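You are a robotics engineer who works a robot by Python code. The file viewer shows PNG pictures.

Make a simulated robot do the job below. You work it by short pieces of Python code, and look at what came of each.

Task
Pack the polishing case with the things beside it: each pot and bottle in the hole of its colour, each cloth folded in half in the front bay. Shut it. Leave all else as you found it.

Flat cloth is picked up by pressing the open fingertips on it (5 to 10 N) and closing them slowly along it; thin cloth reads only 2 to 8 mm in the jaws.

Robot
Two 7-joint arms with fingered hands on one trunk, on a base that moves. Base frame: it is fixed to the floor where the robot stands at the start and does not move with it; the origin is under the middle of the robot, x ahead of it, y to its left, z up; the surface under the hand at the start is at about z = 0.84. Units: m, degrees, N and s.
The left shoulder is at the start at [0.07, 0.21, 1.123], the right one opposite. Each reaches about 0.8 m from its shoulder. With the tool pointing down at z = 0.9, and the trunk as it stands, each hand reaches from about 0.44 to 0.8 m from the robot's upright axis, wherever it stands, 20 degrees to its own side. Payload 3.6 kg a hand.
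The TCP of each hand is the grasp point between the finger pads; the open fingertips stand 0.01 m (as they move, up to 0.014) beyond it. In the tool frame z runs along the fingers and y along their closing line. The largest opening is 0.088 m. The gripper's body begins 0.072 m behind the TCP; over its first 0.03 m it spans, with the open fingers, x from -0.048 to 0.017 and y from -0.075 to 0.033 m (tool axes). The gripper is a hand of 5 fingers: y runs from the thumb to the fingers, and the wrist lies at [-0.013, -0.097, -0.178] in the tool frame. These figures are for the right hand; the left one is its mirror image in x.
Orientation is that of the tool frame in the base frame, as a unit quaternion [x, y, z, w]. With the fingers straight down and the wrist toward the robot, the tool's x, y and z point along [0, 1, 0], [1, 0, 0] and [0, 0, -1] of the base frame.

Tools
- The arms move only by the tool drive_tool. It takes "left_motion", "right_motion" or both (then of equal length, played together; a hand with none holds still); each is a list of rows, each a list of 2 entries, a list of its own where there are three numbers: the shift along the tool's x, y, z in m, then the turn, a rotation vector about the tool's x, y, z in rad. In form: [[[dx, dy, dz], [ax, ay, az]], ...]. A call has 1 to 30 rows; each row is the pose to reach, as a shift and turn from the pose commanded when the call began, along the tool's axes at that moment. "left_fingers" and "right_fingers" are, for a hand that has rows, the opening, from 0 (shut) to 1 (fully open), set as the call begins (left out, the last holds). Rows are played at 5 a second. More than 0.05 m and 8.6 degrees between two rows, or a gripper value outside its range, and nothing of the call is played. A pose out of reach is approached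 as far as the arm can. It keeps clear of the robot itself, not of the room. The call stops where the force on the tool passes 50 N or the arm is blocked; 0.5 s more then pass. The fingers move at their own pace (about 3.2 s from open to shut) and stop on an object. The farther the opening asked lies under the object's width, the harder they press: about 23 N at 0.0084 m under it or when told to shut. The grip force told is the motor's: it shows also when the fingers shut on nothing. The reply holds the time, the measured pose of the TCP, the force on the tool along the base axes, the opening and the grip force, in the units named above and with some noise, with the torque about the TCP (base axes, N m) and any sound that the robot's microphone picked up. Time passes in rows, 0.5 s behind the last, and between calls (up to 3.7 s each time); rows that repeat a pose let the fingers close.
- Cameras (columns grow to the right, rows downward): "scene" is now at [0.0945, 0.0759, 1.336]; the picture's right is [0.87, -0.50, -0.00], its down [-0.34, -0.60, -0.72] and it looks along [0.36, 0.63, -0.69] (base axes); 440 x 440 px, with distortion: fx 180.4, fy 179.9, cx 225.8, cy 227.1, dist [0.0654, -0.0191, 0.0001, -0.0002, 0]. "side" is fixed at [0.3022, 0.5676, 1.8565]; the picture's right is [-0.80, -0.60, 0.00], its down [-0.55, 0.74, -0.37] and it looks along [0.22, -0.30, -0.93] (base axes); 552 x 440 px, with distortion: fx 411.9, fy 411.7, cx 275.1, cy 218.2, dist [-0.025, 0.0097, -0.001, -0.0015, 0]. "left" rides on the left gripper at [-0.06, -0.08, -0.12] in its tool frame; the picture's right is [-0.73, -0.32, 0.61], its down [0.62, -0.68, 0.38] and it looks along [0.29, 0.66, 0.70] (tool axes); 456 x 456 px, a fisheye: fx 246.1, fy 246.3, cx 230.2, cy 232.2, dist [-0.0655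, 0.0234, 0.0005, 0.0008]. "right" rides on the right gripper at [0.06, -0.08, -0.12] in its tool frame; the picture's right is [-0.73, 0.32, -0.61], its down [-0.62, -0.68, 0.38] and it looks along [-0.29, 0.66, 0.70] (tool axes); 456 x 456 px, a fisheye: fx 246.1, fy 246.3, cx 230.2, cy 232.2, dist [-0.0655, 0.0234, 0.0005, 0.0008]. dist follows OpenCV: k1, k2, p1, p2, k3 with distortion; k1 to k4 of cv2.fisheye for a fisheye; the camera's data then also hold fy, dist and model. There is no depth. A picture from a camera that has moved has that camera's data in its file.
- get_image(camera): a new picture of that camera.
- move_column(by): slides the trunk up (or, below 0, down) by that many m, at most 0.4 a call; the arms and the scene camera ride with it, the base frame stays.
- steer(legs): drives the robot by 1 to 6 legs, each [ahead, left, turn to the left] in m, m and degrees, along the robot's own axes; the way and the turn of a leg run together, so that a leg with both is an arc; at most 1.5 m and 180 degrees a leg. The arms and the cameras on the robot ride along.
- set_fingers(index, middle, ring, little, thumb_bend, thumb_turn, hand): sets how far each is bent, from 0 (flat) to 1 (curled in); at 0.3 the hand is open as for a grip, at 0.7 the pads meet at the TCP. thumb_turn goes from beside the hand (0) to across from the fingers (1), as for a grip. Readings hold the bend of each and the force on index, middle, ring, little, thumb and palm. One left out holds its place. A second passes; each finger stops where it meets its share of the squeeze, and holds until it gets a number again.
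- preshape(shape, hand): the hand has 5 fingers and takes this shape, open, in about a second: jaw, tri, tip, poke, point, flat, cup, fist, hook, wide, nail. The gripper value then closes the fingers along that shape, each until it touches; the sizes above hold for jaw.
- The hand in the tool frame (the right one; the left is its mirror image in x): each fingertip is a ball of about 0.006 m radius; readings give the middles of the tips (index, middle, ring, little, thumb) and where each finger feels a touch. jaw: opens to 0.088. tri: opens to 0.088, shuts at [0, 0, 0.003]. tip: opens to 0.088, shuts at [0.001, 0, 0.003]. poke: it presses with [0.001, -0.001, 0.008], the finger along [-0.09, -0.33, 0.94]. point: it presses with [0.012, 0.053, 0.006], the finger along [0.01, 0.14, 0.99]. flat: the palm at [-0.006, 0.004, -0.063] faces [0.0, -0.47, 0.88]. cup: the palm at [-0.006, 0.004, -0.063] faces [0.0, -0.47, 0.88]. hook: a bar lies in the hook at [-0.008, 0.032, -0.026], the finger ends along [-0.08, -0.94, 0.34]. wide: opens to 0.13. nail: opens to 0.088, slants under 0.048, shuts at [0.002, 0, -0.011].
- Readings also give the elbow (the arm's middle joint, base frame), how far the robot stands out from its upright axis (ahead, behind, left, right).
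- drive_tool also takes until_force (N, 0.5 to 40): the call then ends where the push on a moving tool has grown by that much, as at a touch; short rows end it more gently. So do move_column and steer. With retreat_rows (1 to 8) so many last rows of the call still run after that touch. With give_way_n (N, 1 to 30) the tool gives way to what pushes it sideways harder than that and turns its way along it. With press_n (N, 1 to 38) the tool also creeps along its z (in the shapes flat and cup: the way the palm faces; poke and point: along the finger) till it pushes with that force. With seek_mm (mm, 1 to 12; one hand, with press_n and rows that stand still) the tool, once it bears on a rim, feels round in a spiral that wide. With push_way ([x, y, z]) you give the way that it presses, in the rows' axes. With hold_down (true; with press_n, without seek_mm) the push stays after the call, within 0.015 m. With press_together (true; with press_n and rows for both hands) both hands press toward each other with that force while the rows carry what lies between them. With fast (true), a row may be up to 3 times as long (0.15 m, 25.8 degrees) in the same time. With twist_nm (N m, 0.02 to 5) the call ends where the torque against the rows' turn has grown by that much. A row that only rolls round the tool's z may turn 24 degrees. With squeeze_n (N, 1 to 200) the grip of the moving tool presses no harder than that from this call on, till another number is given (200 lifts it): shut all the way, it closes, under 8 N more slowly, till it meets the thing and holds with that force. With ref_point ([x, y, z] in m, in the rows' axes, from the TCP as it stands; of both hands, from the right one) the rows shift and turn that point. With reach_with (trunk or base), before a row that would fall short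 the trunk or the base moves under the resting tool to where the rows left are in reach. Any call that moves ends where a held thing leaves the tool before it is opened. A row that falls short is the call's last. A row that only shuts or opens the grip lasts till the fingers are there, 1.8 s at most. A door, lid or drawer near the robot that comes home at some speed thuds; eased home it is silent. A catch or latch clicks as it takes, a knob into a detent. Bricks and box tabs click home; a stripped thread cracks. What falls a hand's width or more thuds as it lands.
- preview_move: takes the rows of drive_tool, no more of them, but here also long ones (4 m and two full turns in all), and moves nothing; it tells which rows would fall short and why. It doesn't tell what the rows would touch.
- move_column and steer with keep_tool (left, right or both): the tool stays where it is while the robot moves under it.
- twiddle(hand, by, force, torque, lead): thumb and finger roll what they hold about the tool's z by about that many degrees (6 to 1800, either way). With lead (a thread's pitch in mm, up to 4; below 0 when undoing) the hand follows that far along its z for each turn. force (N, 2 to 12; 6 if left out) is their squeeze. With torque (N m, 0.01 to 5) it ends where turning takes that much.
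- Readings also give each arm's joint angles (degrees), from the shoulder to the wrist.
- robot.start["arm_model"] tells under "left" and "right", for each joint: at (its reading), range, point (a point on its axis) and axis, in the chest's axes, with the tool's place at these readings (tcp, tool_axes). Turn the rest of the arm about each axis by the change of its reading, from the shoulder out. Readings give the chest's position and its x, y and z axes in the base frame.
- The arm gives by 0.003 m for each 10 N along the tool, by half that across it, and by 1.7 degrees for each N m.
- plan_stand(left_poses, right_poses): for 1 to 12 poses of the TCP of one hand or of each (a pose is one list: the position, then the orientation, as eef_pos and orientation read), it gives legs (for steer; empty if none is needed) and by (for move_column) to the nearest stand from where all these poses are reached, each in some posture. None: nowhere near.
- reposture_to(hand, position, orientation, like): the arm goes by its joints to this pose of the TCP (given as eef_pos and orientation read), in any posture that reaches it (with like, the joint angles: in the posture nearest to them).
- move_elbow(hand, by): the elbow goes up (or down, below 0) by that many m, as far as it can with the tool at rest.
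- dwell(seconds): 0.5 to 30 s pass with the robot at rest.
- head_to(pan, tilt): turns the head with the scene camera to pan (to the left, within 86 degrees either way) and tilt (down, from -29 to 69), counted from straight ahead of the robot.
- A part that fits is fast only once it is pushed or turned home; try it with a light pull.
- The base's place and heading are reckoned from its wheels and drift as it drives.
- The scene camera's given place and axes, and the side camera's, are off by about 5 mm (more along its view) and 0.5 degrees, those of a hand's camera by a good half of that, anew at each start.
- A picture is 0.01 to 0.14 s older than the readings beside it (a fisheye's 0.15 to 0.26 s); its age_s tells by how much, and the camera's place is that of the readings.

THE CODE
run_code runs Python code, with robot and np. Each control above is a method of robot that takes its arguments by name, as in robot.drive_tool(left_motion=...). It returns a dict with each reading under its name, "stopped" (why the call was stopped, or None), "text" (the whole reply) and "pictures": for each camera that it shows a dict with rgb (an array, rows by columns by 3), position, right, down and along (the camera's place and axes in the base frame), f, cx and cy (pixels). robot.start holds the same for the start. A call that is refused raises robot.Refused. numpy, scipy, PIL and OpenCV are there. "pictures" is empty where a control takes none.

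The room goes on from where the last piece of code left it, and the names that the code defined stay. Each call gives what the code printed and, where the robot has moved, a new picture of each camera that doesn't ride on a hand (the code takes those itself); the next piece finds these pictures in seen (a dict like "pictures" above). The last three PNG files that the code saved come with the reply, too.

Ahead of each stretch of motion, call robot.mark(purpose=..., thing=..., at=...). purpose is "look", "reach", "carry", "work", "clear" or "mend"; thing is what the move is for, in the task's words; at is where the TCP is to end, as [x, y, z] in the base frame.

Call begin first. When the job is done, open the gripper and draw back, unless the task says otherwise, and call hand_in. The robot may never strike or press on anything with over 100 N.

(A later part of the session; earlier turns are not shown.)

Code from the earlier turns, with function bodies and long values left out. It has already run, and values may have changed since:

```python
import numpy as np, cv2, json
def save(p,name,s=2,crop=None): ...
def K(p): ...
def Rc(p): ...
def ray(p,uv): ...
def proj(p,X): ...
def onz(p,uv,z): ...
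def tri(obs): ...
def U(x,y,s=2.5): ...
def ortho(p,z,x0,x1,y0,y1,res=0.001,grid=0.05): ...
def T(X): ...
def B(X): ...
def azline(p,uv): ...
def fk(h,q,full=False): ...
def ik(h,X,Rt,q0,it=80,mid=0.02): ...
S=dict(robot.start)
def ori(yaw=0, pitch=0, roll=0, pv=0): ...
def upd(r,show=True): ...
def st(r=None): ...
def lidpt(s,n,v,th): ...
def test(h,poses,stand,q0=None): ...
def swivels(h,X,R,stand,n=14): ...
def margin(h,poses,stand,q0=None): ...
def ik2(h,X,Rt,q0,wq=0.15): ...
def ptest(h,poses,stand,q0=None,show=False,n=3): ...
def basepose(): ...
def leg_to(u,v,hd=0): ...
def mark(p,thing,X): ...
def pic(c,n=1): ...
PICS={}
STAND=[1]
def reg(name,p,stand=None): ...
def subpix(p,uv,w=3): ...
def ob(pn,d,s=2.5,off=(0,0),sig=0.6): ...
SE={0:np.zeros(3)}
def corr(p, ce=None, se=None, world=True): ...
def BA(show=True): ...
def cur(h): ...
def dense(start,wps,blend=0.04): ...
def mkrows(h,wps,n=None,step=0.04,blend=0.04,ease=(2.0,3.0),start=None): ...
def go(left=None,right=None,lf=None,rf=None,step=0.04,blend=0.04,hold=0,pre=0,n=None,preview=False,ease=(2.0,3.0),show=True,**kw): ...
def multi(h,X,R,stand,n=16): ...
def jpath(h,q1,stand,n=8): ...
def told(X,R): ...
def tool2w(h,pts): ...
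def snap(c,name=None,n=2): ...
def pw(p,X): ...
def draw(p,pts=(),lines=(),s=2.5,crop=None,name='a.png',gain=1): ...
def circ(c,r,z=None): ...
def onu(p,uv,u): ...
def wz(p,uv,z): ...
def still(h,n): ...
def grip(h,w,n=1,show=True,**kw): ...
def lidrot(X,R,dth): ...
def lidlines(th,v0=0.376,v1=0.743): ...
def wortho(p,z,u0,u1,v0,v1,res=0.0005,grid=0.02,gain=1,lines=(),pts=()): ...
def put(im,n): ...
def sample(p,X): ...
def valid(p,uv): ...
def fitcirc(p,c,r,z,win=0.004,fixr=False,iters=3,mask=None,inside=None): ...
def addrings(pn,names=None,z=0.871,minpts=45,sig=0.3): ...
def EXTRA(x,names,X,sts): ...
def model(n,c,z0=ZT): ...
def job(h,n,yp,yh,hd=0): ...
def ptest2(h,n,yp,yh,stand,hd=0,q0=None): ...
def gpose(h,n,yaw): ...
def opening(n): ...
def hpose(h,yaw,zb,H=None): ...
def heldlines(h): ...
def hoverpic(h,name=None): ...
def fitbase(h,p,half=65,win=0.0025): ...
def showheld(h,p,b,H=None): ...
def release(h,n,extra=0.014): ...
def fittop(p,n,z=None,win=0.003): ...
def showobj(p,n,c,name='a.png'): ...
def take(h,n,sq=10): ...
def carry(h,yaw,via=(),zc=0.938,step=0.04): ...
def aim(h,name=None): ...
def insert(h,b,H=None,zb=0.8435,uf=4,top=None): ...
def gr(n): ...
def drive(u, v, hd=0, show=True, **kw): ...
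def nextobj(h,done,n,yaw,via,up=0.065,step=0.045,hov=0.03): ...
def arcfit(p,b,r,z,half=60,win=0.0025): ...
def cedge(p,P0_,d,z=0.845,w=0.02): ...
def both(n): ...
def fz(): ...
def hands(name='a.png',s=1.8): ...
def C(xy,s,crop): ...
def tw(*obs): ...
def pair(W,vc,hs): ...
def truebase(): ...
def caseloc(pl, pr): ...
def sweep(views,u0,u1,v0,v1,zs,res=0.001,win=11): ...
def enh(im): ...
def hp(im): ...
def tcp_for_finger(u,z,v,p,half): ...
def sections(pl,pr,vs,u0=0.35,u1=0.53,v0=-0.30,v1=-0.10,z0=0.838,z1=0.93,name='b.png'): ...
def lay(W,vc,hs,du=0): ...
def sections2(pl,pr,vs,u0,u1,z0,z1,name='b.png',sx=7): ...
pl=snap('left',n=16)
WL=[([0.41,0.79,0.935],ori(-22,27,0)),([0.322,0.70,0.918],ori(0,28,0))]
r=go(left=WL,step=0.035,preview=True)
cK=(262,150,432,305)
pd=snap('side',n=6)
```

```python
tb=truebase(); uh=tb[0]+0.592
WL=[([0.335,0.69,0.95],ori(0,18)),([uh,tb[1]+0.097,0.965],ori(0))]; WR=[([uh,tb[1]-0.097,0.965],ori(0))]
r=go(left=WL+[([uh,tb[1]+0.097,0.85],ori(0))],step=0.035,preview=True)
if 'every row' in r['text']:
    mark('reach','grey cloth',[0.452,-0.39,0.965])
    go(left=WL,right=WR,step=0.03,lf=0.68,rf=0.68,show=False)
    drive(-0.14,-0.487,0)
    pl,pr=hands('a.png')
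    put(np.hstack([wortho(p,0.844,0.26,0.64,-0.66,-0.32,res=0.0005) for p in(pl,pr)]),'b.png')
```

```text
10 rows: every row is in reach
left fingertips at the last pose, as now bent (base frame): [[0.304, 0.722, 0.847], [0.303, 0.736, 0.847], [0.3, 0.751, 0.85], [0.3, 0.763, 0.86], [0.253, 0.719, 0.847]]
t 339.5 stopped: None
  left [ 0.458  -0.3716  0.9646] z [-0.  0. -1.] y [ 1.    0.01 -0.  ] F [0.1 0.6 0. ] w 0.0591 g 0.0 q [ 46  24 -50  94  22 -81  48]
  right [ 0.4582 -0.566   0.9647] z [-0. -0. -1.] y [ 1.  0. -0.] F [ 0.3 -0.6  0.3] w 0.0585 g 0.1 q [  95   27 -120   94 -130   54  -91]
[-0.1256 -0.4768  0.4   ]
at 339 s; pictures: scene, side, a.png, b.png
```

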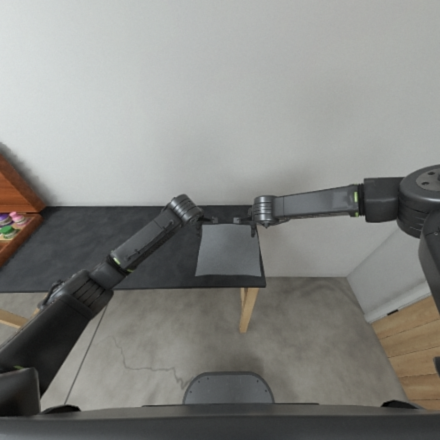

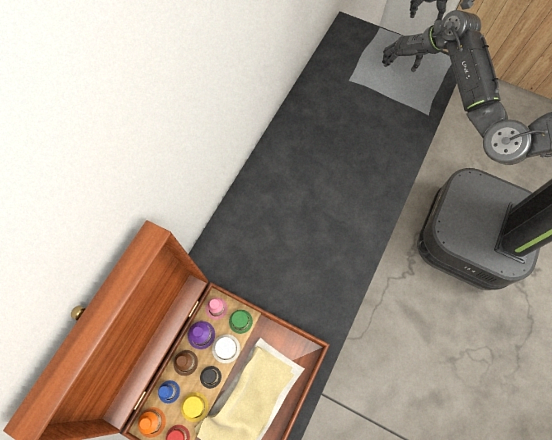

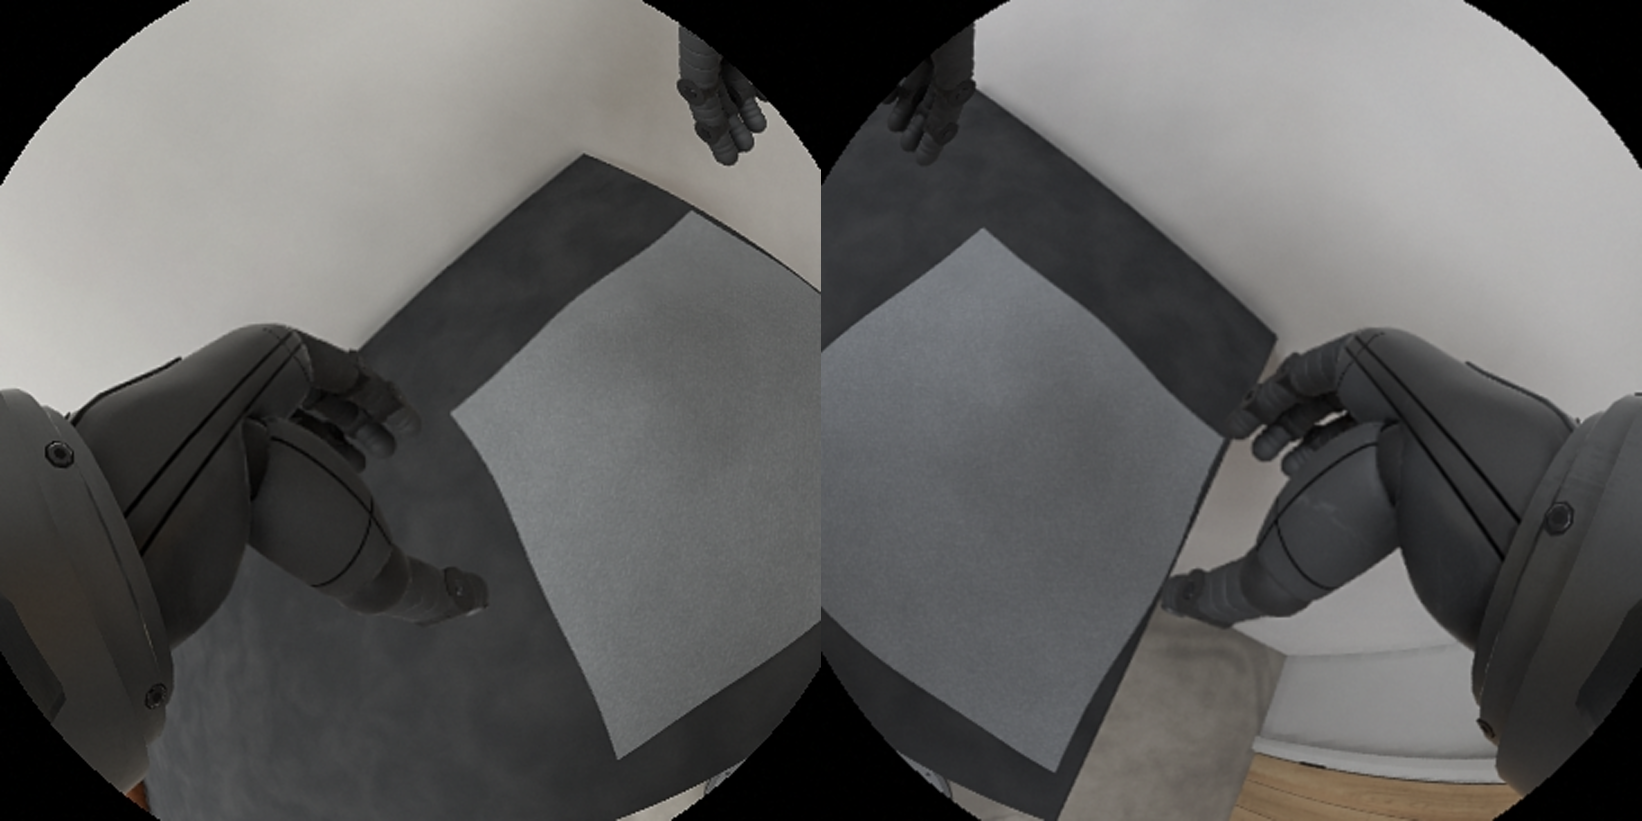

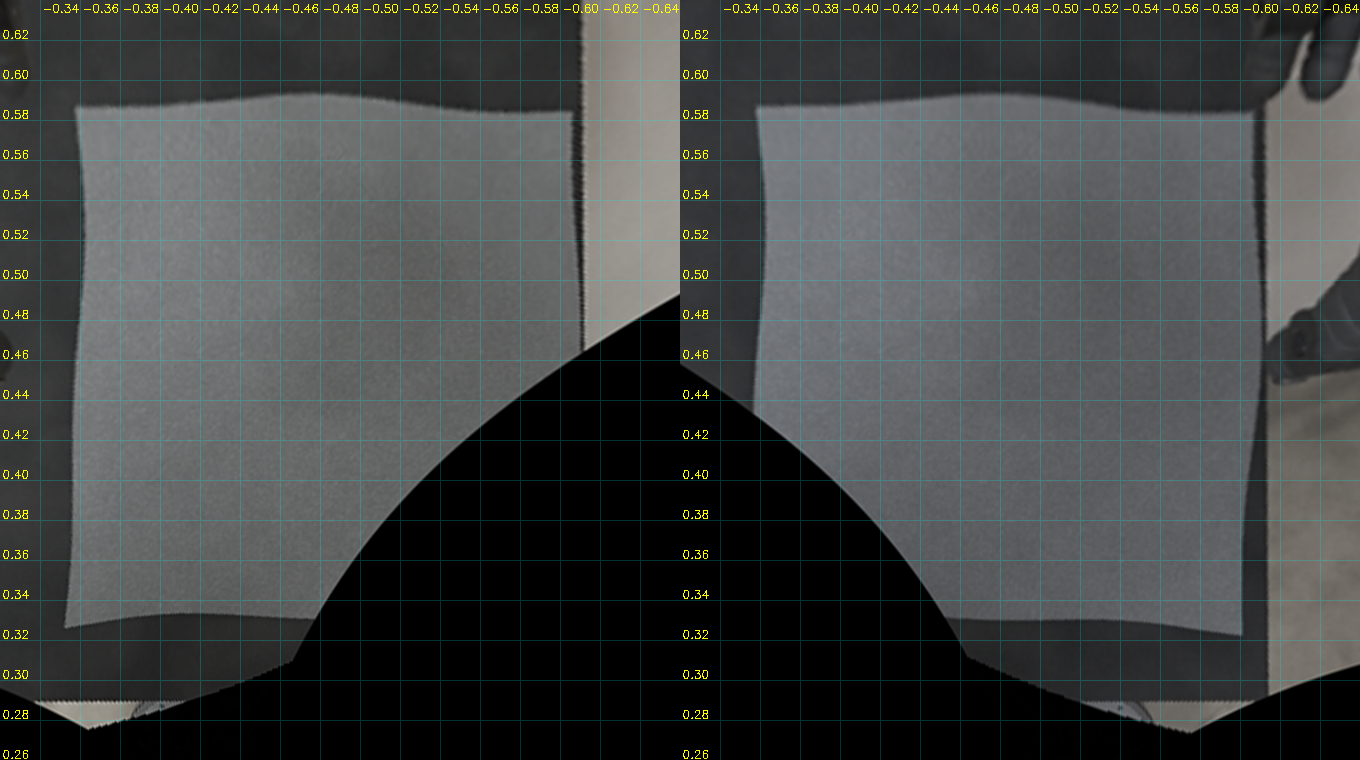

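```python
SE[STAND[0]][:2]-=B([0.004,0.007,0])[:2]
GL=np.array([0.4525,-0.393,0.8505]); GR=np.array([0.4495,-0.582,0.8505])
mark('reach','grey cloth',GL)
go(left=[(GL+[0,0,0.04],ori(0,1)),(GL,ori(0,1))],right=[(GR+[0,0,0.04],ori(0,1)),(GR,ori(0,1))],step=0.022,blend=0.02,ease=(2,4))
print(fz(),S['left_finger forces'],S['right_finger forces']); print(S['left_fingertips'],S['right_fingertips'])
```

```text
t 341.6 stopped: None
  left [ 0.4526 -0.393   0.8509] z [ 0.02  0.   -1.  ] y [ 1.   -0.    0.02] F [0.2 0.2 0.4] w 0.0591 g 0.0 q [ 40  20 -58  80  14 -64  53]
  right [ 0.4497 -0.5821  0.8509] z [ 0.02 -0.   -1.  ] y [1.   0.   0.02] F [ 0.6 -0.3  0.4] w 0.0585 g 0.1 q [  80   24 -122   83 -146   47  -83]
  >> left joints allow a turn about the tool's z of: [100.0, -30.0] | right joints allow a turn about the tool's z of: [90.0, -40.0]
([0.4, 0.4], [0.8509, 0.8509]) [0.0, 0.0, 0.1, 0.1, 0.0, 0.0] [0.1, 0.0, 0.0, 0.0, 0.0, 0.1]
[[-0.0045, 0.0354, 0.0025], [0.0088, 0.0357, 0.0036], [0.0231, 0.0359, 0.0004], [0.035, 0.0352, -0.0101], [0.0003, -0.0364, 0.0029]] [[0.0053, 0.0345, 0.0036], [-0.0091, 0.0366, 0.0027], [-0.0226, 0.0352, 0.0004], [-0.0362, 0.0367, -0.0112], [0.0001, -0.0361, 0.0027]]
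at 342 s; pictures: scene, side
```

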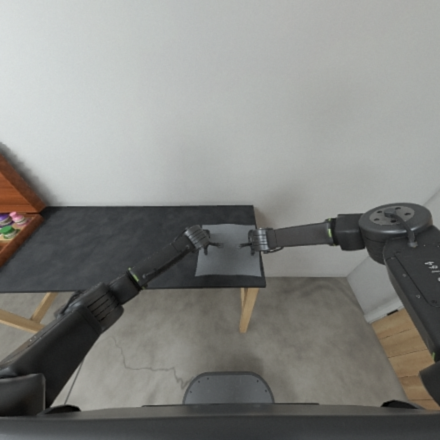

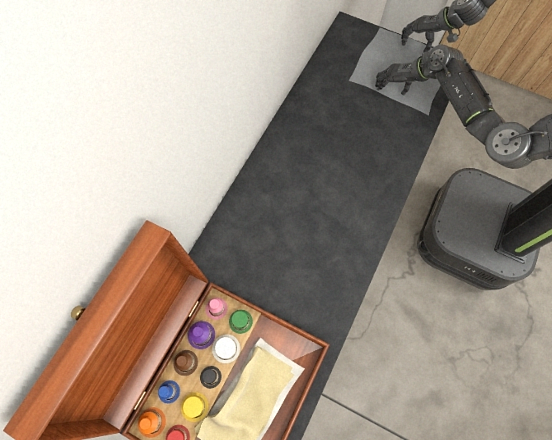

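```python
mark('work','grey cloth',GL)
r=upd(robot.drive_tool(**both(8),press_n=7.5))
print(fz(),S['left_finger forces'],S['right_finger forces']); print(S['left_fingertips'],S['right_fingertips'])
```

```text
t 343.8 stopped: None
  left [ 0.4529 -0.393   0.8501] z [ 0.01  0.   -1.  ] y [ 1.   -0.01  0.01] F [1.3 1.  8.2] w 0.0612 g 0.0 q [ 40  20 -58  79  14 -64  52]
  right [ 0.4493 -0.582   0.8502] z [ 0.01 -0.   -1.  ] y [1.   0.   0.01] F [ 2.5 -1.1  9. ] w 0.0588 g 0.0 q [  80   24 -122   82 -145   46  -83]
  >> left joints allow a turn about the tool's z of: [100.0, -30.0] | right joints allow a turn about the tool's z of: [90.0, -40.0]
([8.2, 9.0], [0.8501, 0.8502]) [0.0, 0.0, 0.0, 0.0, 0.1, 0.0] [0.0, 0.0, 0.0, 0.1, 0.0, 0.1]
[[-0.0045, 0.0354, 0.0025], [0.0088, 0.0357, 0.0036], [0.0231, 0.0359, 0.0004], [0.035, 0.0352, -0.0101], [0.0003, -0.0364, 0.0029]] [[0.0053, 0.0345, 0.0036], [-0.0091, 0.0366, 0.0027], [-0.0226, 0.0352, 0.0004], [-0.0362, 0.0367, -0.0112], [0.0001, -0.0358, 0.0019]]
at 344 s; pictures: scene, side
```

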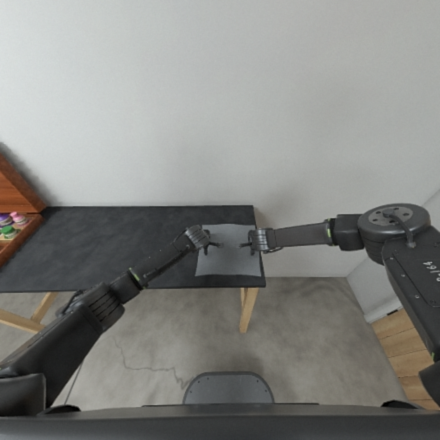

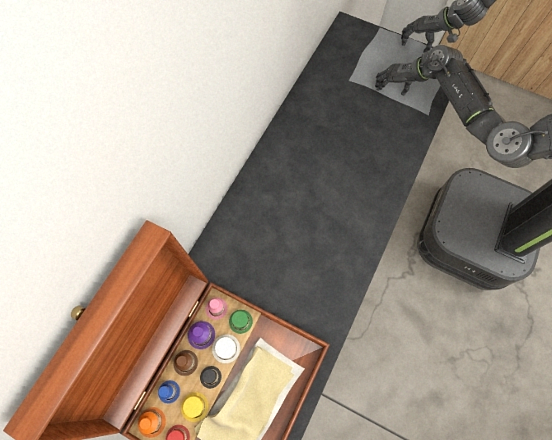

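```python
tk=[k for k in S if 'torque' in k]; print({k:T(S[k]).round(3) for k in tk})
print(S['left_touch'],S['right_touch'])
```

```text
{}
[[-0.0027, 0.0094, 0.0027], [0.0075, 0.0094, 0.003], None, None, [0.001, -0.0108, 0.0024]] [[0.0026, 0.0061, 0.0027], [-0.0077, 0.0094, 0.0015], None, None, [0.0002, -0.0103, 0.0019]]
at 344 s; pictures: none, as the robot has not moved
```

```python
print(r['text'] if isinstance(r,dict) else S['text']); print(list(S.keys()))
```

```text
t: 343.8
left_eef_pos: [0.5215, -0.3102, 0.8501]
left_orientation: [0.652, 0.758, 0.006, 0.003]
left_wrist_force: [1.1, 1.2, 8.2]
left_mean force: [0.87, 0.73, 6.76]
left_moment: [-0.1, 0.32, -0.03]
left_gripper_width: 0.0612
left_finger_force: 0.0
left_shape: jaw
left_bend: [0.43, 0.43, 0.43, 0.45, 0.41, 0.99]
left_finger forces: [0.0, 0.0, 0.0, 0.0, 0.1, 0.0]
left_fingertips: [[-0.0045, 0.0354, 0.0025], [0.0088, 0.0357, 0.0036], [0.0231, 0.0359, 0.0004], [0.035, 0.0352, -0.0101], [0.0003, -0.0364, 0.0029]]
left_joint angles: [40.1, 20.1, -58.0, 79.2, 14.0, -63.6, 52.3]
left_elbow: [0.174, -0.157, 1.054]
right_eef_pos: [0.5473, -0.4974, 0.8502]
right_orientation: [0.649, 0.761, 0.004, 0.006]
right_wrist_force: [2.6, -0.7, 9.0]
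right_mean force: [1.82, -0.48, 6.98]
right_moment: [-0.05, 0.42, 0.08]
right_gripper_width: 0.0588
right_finger_force: 0.0
right_shape: jaw
right_bend: [0.43, 0.43, 0.43, 0.44, 0.43, 0.99]
right_finger forces: [0.0, 0.0, 0.0, 0.1, 0.0, 0.1]
right_fingertips: [[0.0053, 0.0345, 0.0036], [-0.0091, 0.0366, 0.0027], [-0.0226, 0.0352, 0.0004], [-0.0362, 0.0367, -0.0112], [0.0001, -0.0358, 0.0019]]
right_joint angles: [79.7, 23.5, -121.8, 82.0, -145.4, 46.4, -83.4]
right_elbow: [0.353, -0.738, 1.204]
left joints allow a turn about the tool's z of: [100.0, -30.0]
right joints allow a turn about the tool's z of: [90.0, -40.0]
trunk travel left (down, up): [-0.806, 0.134]
robot x, y, heading: [-0.0494, -0.4907, 9.4]
stands out: [0.65, 0.27, 0.37, 0.39]
chest position: [-0.0448, -0.4897, 1.2712]
chest axes: [[0.9866, 0.1634, -0.0017], [-0.1634, 0.9866, 0.0001], [0.0017, 0.0002, 1.0]]
head pan, tilt: [-0.1, 48.0]
['stopped', 'text', 't', 'left_eef_pos', 'left_orientation', 'left_wrist_force', 'left_moment', 'left_gripper_width', 'left_finger_force', 'left_shape', 'left_bend', 'left_finger forces', 'left_fingertips', 'left_joint angles', 'left_elbow', 'right_eef_pos', 'right_orientation', 'right_wrist_force', 'right_moment', 'right_gripper_width', 'right_finger_force', 'right_shape', 'right_bend', 'right_finger forces', 'right_fingertips', 'right_joint angles', 'right_elbow', 'trunk travel left (down, up)', 'robot x, y, heading', 'stands out', 'chest position', 'chest axes', 'head pan, tilt', 'pictures', 'arm_model', "right joints allow a turn about the tool's z of", 'left_mean force', 'right_mean force', 'right_touch', "left joints allow a turn about the tool's z of", 'left_touch', 'stopped in row 10 (left hand)', 'stopped in row 9 (right hand)', 'stopped in row 11 (right hand)', 'stopped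 in row 8 (left hand)', 'stopped in row 9 (left hand)', 'stopped in row 8 (right hand)', 'stopped in row 7 (right hand)', 'stopped in row 11 (left hand)']
at 344 s; pictures: none, as the robot has not moved
```

```python
def tilt(n,dl,dr):
    # pitch change in degrees about the table's v axis, spread over the first rows
    a={}
    for h,d in(('left',dl),('right',dr)):
        R=cur(h)[1]; w=R.T@np.array([0,-np.radians(d),0])
        a[h+'_motion']=[[[0,0,0],[float(x) for x in w*min(1,(i+1)/2)]] for i in range(n)]
    return a
def bal():
    for h in('left','right'):
        F=T(S[h+'_wrist_force']); M=T(S[h+'_moment']); X,R=cur(h)
        print(h,'F',F.round(1),'M',M.round(2),'load at u-offset',round(-(M[1]+0.009*F[0])/max(F[2],.5),3),'pitch',round(np.degrees(np.arcsin(R[0,2])),2),'z',X[2].round(4),'w',S[h+'_gripper_width'],'tips z',[t[2] for t in S[h+'_fingertips']])
upd(robot.drive_tool(**tilt(4,-1.6,-1.6),press_n=8.5),False); bal()
```

```text
left F [ 3.6 -0.5  8. ] M [-0.01 -0.02 -0.03] load at u-offset -0.002 pitch 0.01 z 0.8496 w 0.0543 tips z [0.0039, 0.0028, -0.0003, -0.0101, 0.0029]
right F [ 0.1 -0.4  8.1] M [ 0.03 -0.21  0.05] load at u-offset 0.025 pitch 0.07 z 0.8502 w 0.0543 tips z [0.0041, 0.0029, 0.0004, -0.0097, 0.0032]
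at 345 s; pictures: scene, side
```

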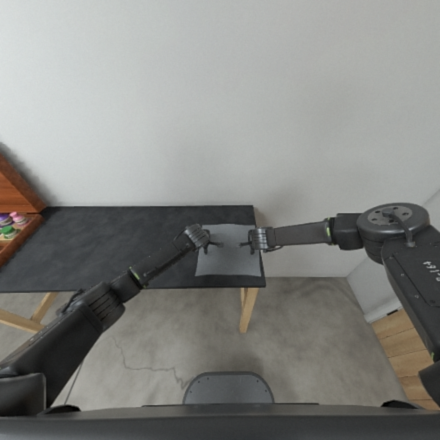

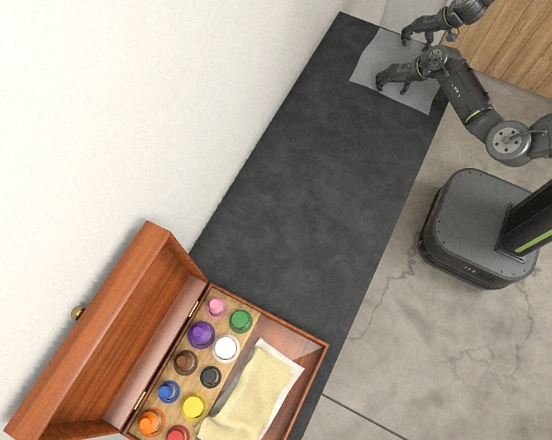

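```python
upd(robot.drive_tool(**tilt(5,0,0.45),press_n=8.5,left_fingers=0.40,right_fingers=0.40,squeeze_n=25),False); bal()
pl,pr=hands('a.png'); pd=snap('side',n=4)
put(np.hstack([wortho(p,0.844,0.28,0.62,-0.64,-0.33,res=0.0006) for p in(pl,pr,pd)]),'b.png')
```

```text
left F [-1.4  0.5  4.7] M [-0.06  0.03  0.  ] load at u-offset -0.003 pitch 0.17 z 0.8502 w 0.033 tips z [0.0034, 0.0028, 0.0001, -0.0091, 0.0029]
right F [ 0.1 -0.   0.7] M [0.03 0.06 0.04] load at u-offset -0.081 pitch 0.07 z 0.8506 w 0.0201 tips z [0.0025, 0.0011, -0.0001, -0.0104, -0.0062]
at 347 s; pictures: scene, side, a.png, b.png
```

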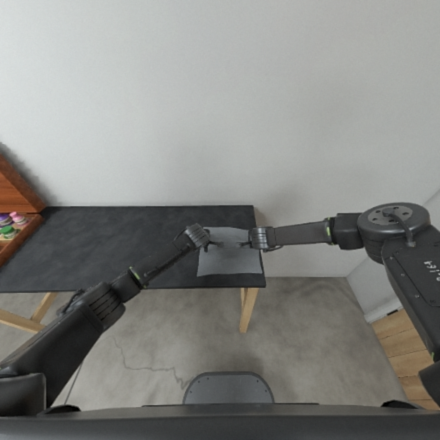

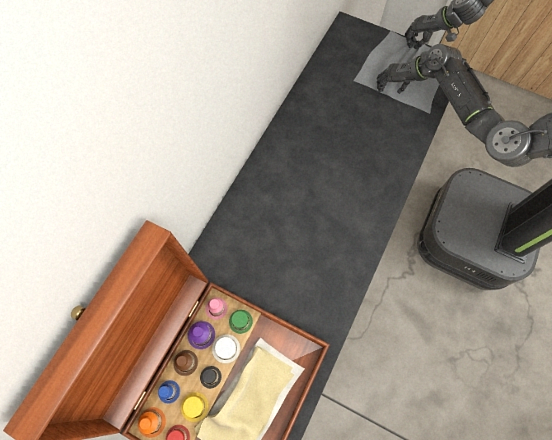

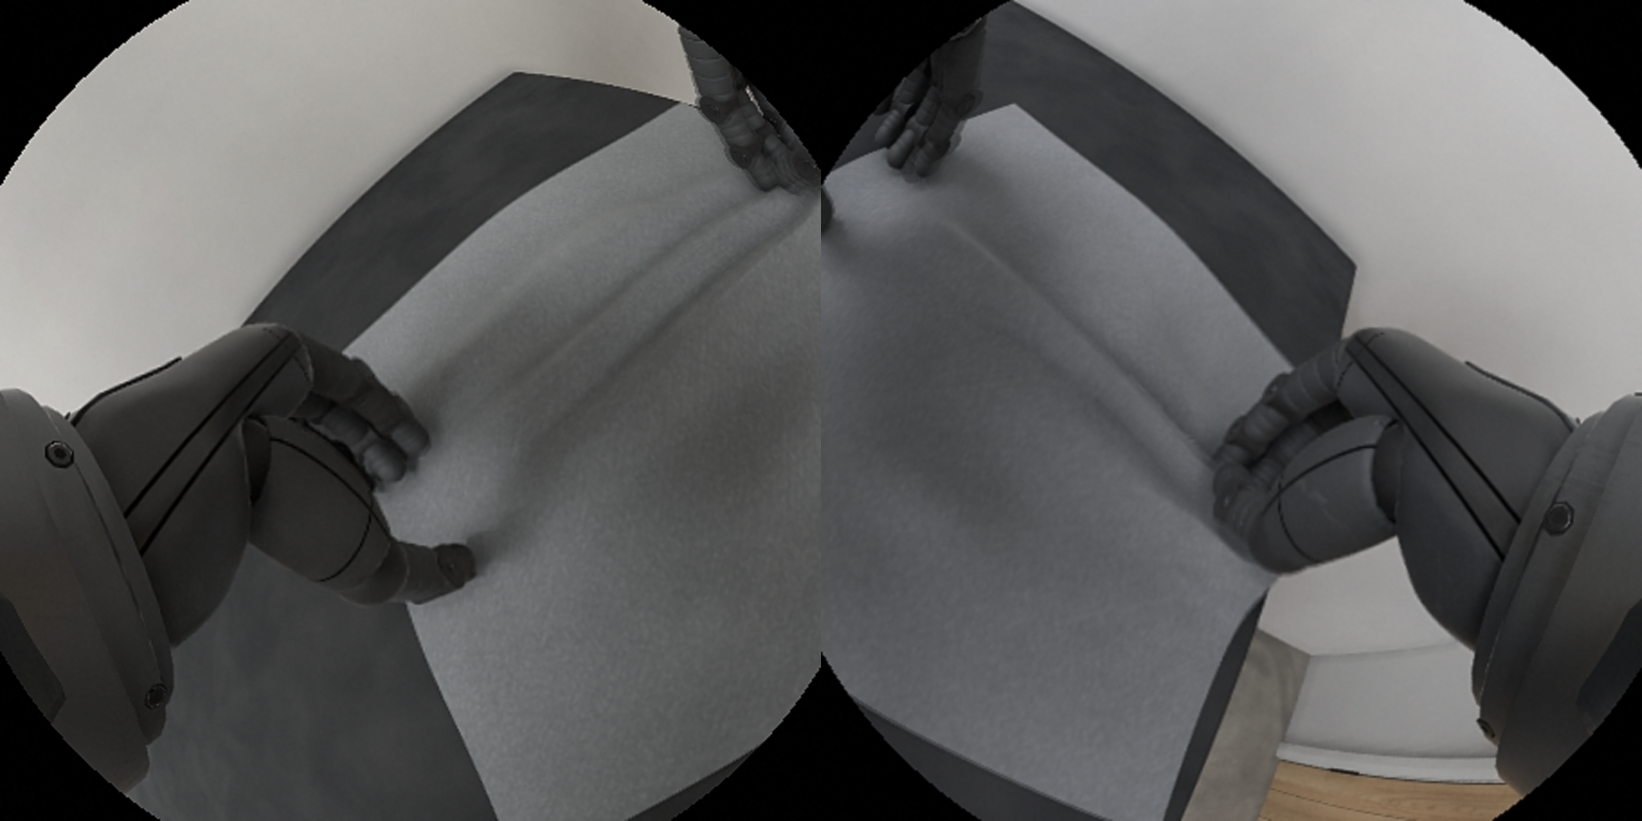

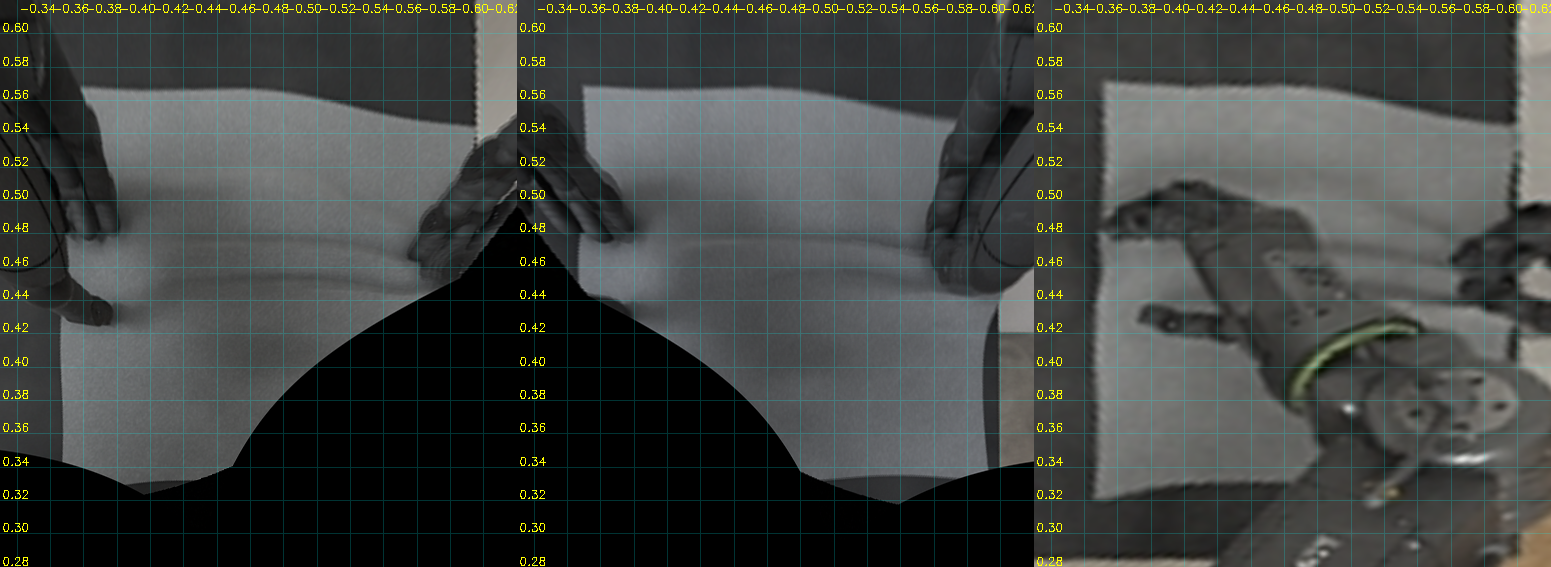

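```python
print(S['text'])
pl=snap('left',n=6); pr=snap('right',n=6); ps=snap('scene',n=8)
put(np.hstack([draw(pr,s=5,crop=(150,180,330,360),name=None,gain=2),draw(pl,s=5,crop=(150,180,330,360),name=None,gain=2)]),'a.png')
put(wortho(ps,0.844,0.28,0.62,-0.66,-0.33,res=0.0005),'b.png')
```

```text
t: 346.4
left_eef_pos: [0.5225, -0.3101, 0.8502]
left_orientation: [0.651, 0.759, 0.002, 0.0]
left_wrist_force: [-1.5, 0.3, 4.7]
left_mean force: [4.27, 0.13, 5.91]
left_moment: [-0.06, 0.02, 0.0]
left_gripper_width: 0.033
left_finger_force: 0.0
left_shape: jaw
left_bend: [0.52, 0.55, 0.54, 0.54, 0.55, 1.0]
left_finger forces: [0.1, 0.0, 0.0, 0.1, 0.0, 0.1]
left_fingertips: [[-0.0047, 0.0261, 0.0034], [0.0089, 0.023, 0.0028], [0.0227, 0.0246, 0.0001], [0.0355, 0.0252, -0.0091], [-0.0001, -0.0248, 0.0029]]
left_joint angles: [40.4, 19.8, -57.8, 78.7, 14.7, -63.9, 51.8]
left_elbow: [0.176, -0.158, 1.055]
right_eef_pos: [0.5492, -0.497, 0.8506]
right_orientation: [0.649, 0.761, 0.0, 0.001]
right_wrist_force: [0.1, 0.0, 0.7]
right_mean force: [4.01, 1.05, 8.15]
right_moment: [0.02, 0.06, 0.04]
right_gripper_width: 0.0201
right_finger_force: 21.0
right_shape: jaw
right_bend: [0.65, 0.66, 0.62, 0.62, 0.84, 1.0]
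right_finger forces: [0.0, 0.1, 0.0, 0.0, 0.0, 0.0]
right_fingertips: [[0.005, 0.0131, 0.0025], [-0.0088, 0.0126, 0.0011], [-0.0229, 0.0154, -0.0001], [-0.0362, 0.0169, -0.0104], [0.0029, 0.0057, -0.0062]]
right_joint angles: [79.9, 23.3, -121.8, 81.3, -143.7, 45.9, -84.6]
right_elbow: [0.353, -0.736, 1.205]
left joints allow a turn about the tool's z of: [90.0, -30.0]
right joints allow a turn about the tool's z of: [90.0, -40.0]
trunk travel left (down, up): [-0.807, 0.133]
robot x, y, heading: [-0.0496, -0.4907, 9.4]
stands out: [0.64, 0.27, 0.37, 0.39]
chest position: [-0.0447, -0.4897, 1.2709]
chest axes: [[0.9865, 0.1635, -0.002], [-0.1635, 0.9865, 0.0002], [0.002, 0.0001, 1.0]]
head pan, tilt: [-0.1, 48.0]
stopped in row 4 (left hand): the held thing left the tool; the commanded pose is now the measured one
at 347 s; pictures: a.png, b.png
```

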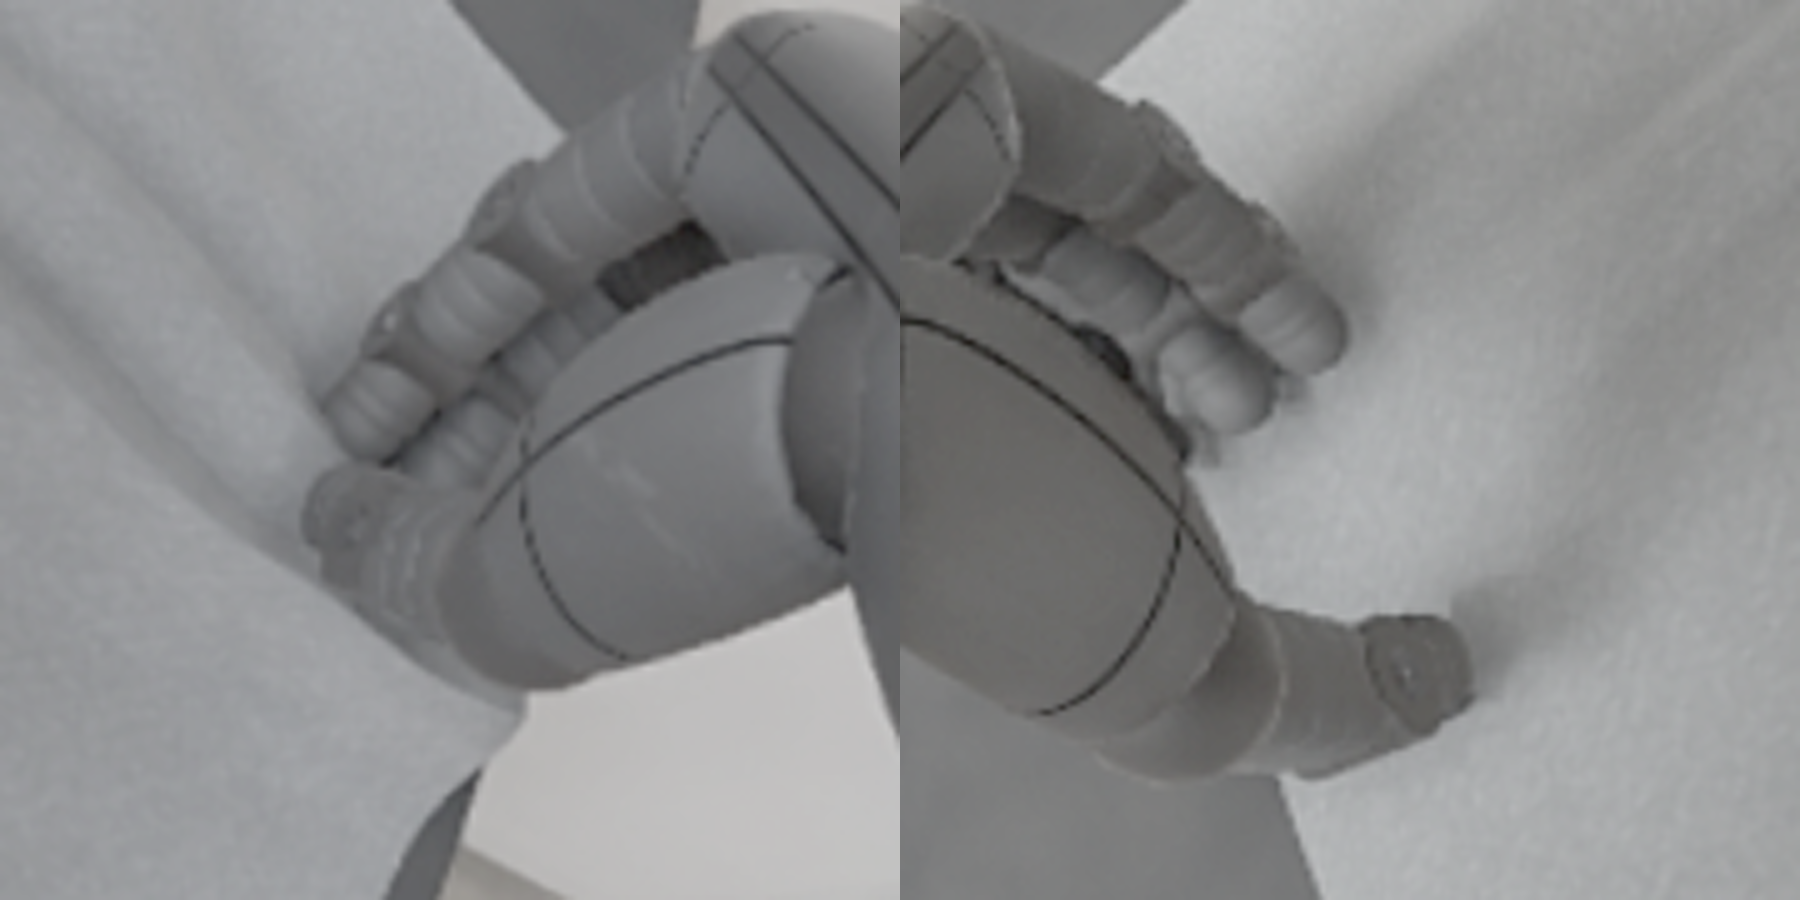

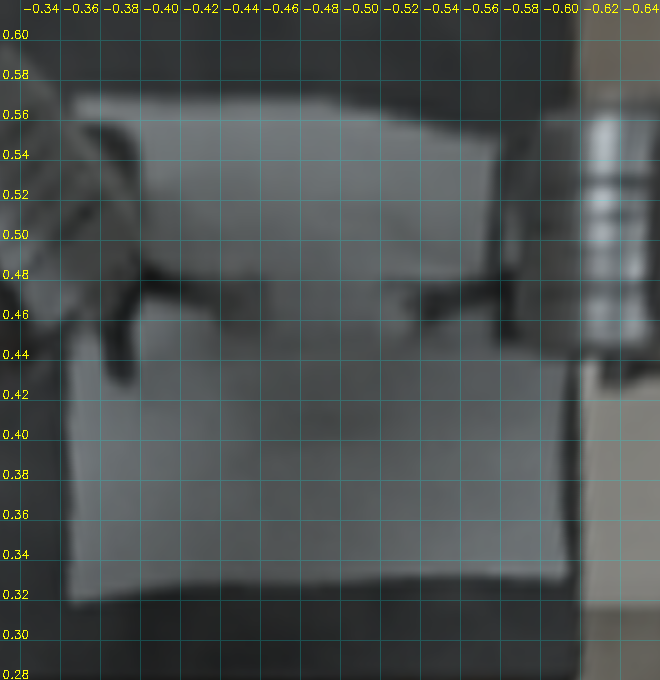

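```python
pl=snap('left',n=12); pr=snap('right',n=12)
sections(pl,pr,(-0.42,-0.45,-0.48,-0.51,-0.53,-0.55),u0=0.38,u1=0.53,v0=-0.58,v1=-0.39,z0=0.83,z1=0.885)
put(np.hstack([enh(draw(pl,s=3.5,crop=(200,60,456,340),name=None)),enh(draw(pr,s=3.5,crop=(0,60,256,340),name=None))]),'a.png')
```

```text
at 347 s; pictures: b.png, a.png
```

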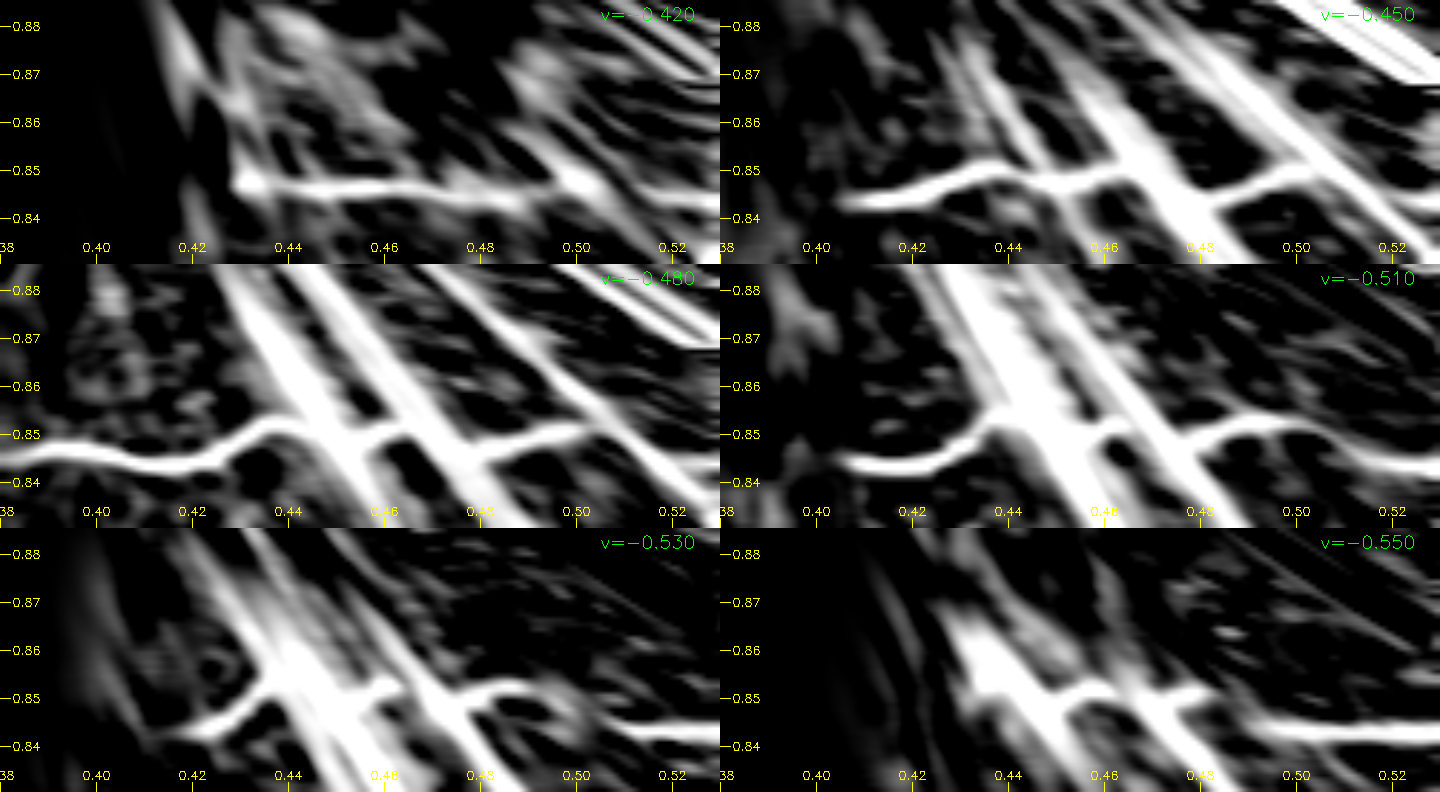

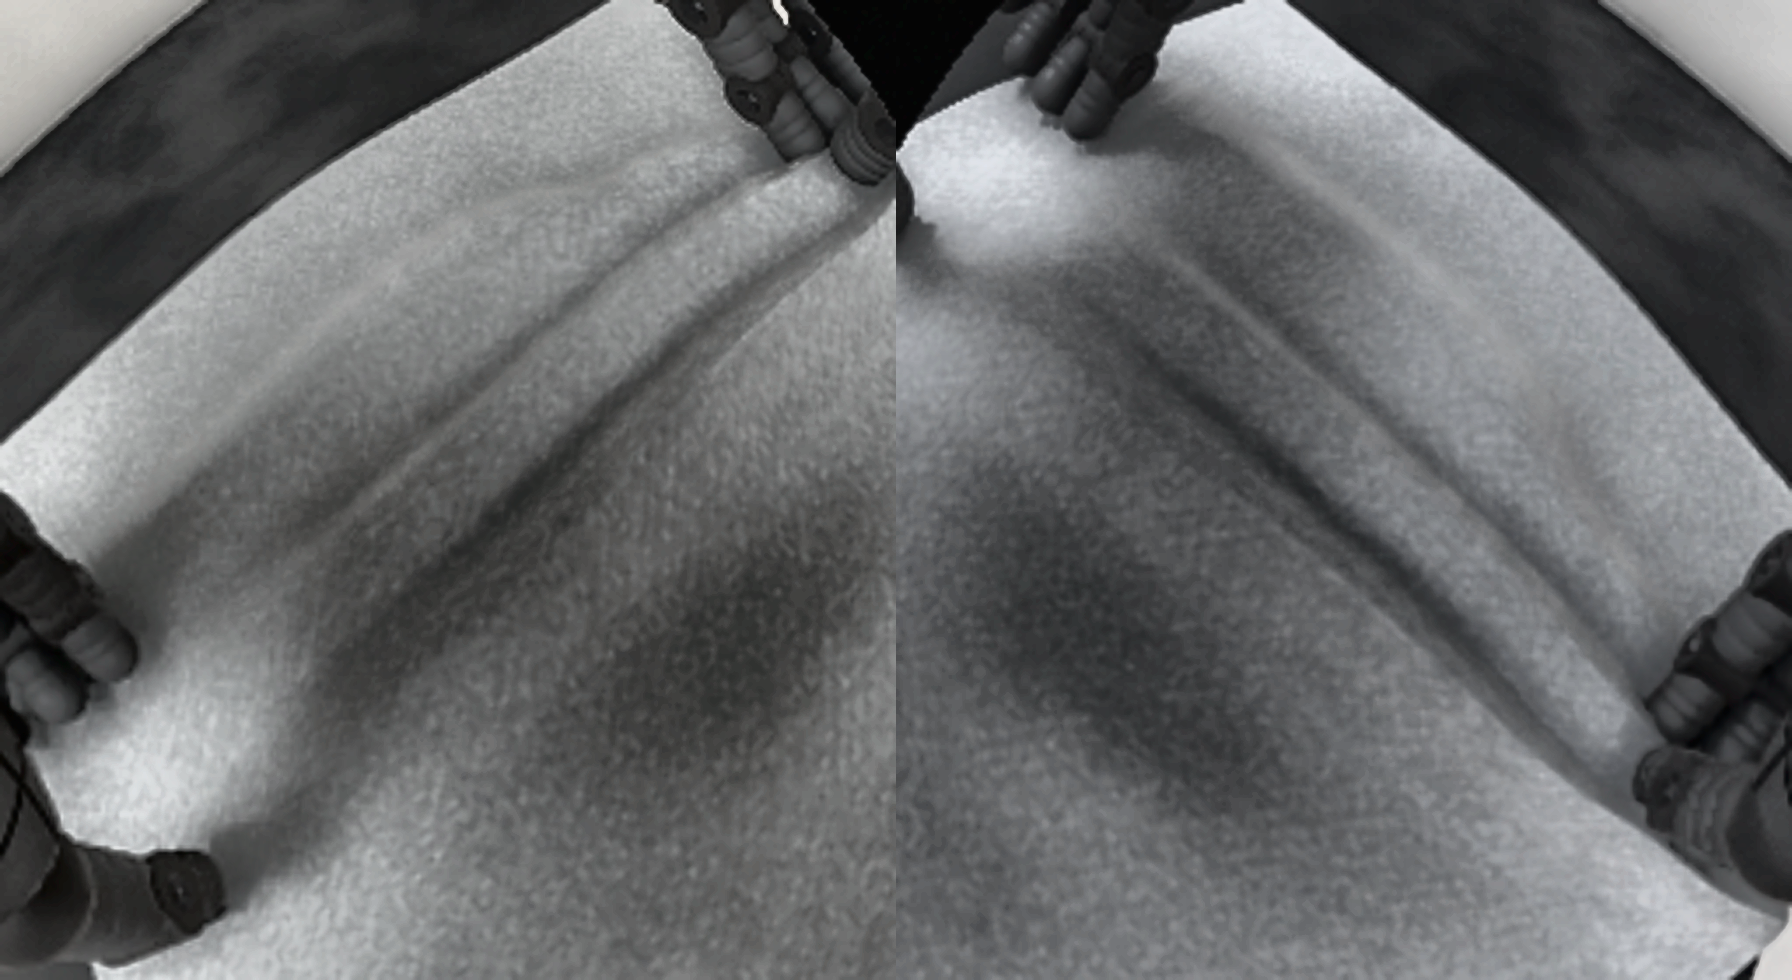

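```python
GR=np.array([0.4435,-0.583,0.8512])
mark('mend','grey cloth',GR)
go(right=[([0.450,-0.582,0.866],ori(0,0)),([0.4435,-0.583,0.867],ori(0,0.5)),(GR,ori(0,0.5))],n=10,blend=0.006,rf=0.47)
bal(); print(S['right_fingertips'])
pl,pr=hands('a.png'); pd=snap('side',n=4)
put(np.hstack([enh(wortho(p,0.846,0.28,0.62,-0.64,-0.33,res=0.0006)) for p in(pl,pr,pd)]),'b.png')
```

```text
t 349.9 stopped: None
  left [ 0.4552 -0.3932  0.8502] z [ 0.  0. -1.] y [ 1. -0.  0.] F [1.  0.1 4.2] w 0.0354 g 0.1 q [ 40  20 -58  79  15 -64  52]
  right [ 0.4439 -0.5829  0.8513] z [ 0.01  0.   -1.  ] y [1.   0.   0.01] F [ 0.3 -0.6  0.5] w 0.0408 g 0.0 q [  80   24 -122   84 -146   47  -83]
  >> right joints allow a turn about the tool's z of: [90.0, -40.0]
left F [1.  0.1 4.2] M [-0.08 -0.03 -0.04] load at u-offset 0.005 pitch 0.17 z 0.8502 w 0.0354 tips z [0.0038, 0.0026, 0.0001, -0.0091, 0.0029]
right F [ 0.3 -0.6  0.5] M [0.08 0.07 0.05] load at u-offset -0.142 pitch 0.57 z 0.8513 w 0.0408 tips z [0.003, 0.0041, 0.0002, -0.0105, 0.0013]
[[0.0048, 0.0249, 0.003], [-0.0089, 0.0258, 0.0041], [-0.0228, 0.0277, 0.0002], [-0.0355, 0.0286, -0.0105], [-0.0001, -0.0275, 0.0013]]
at 350 s; pictures: scene, side, a.png, b.png
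```

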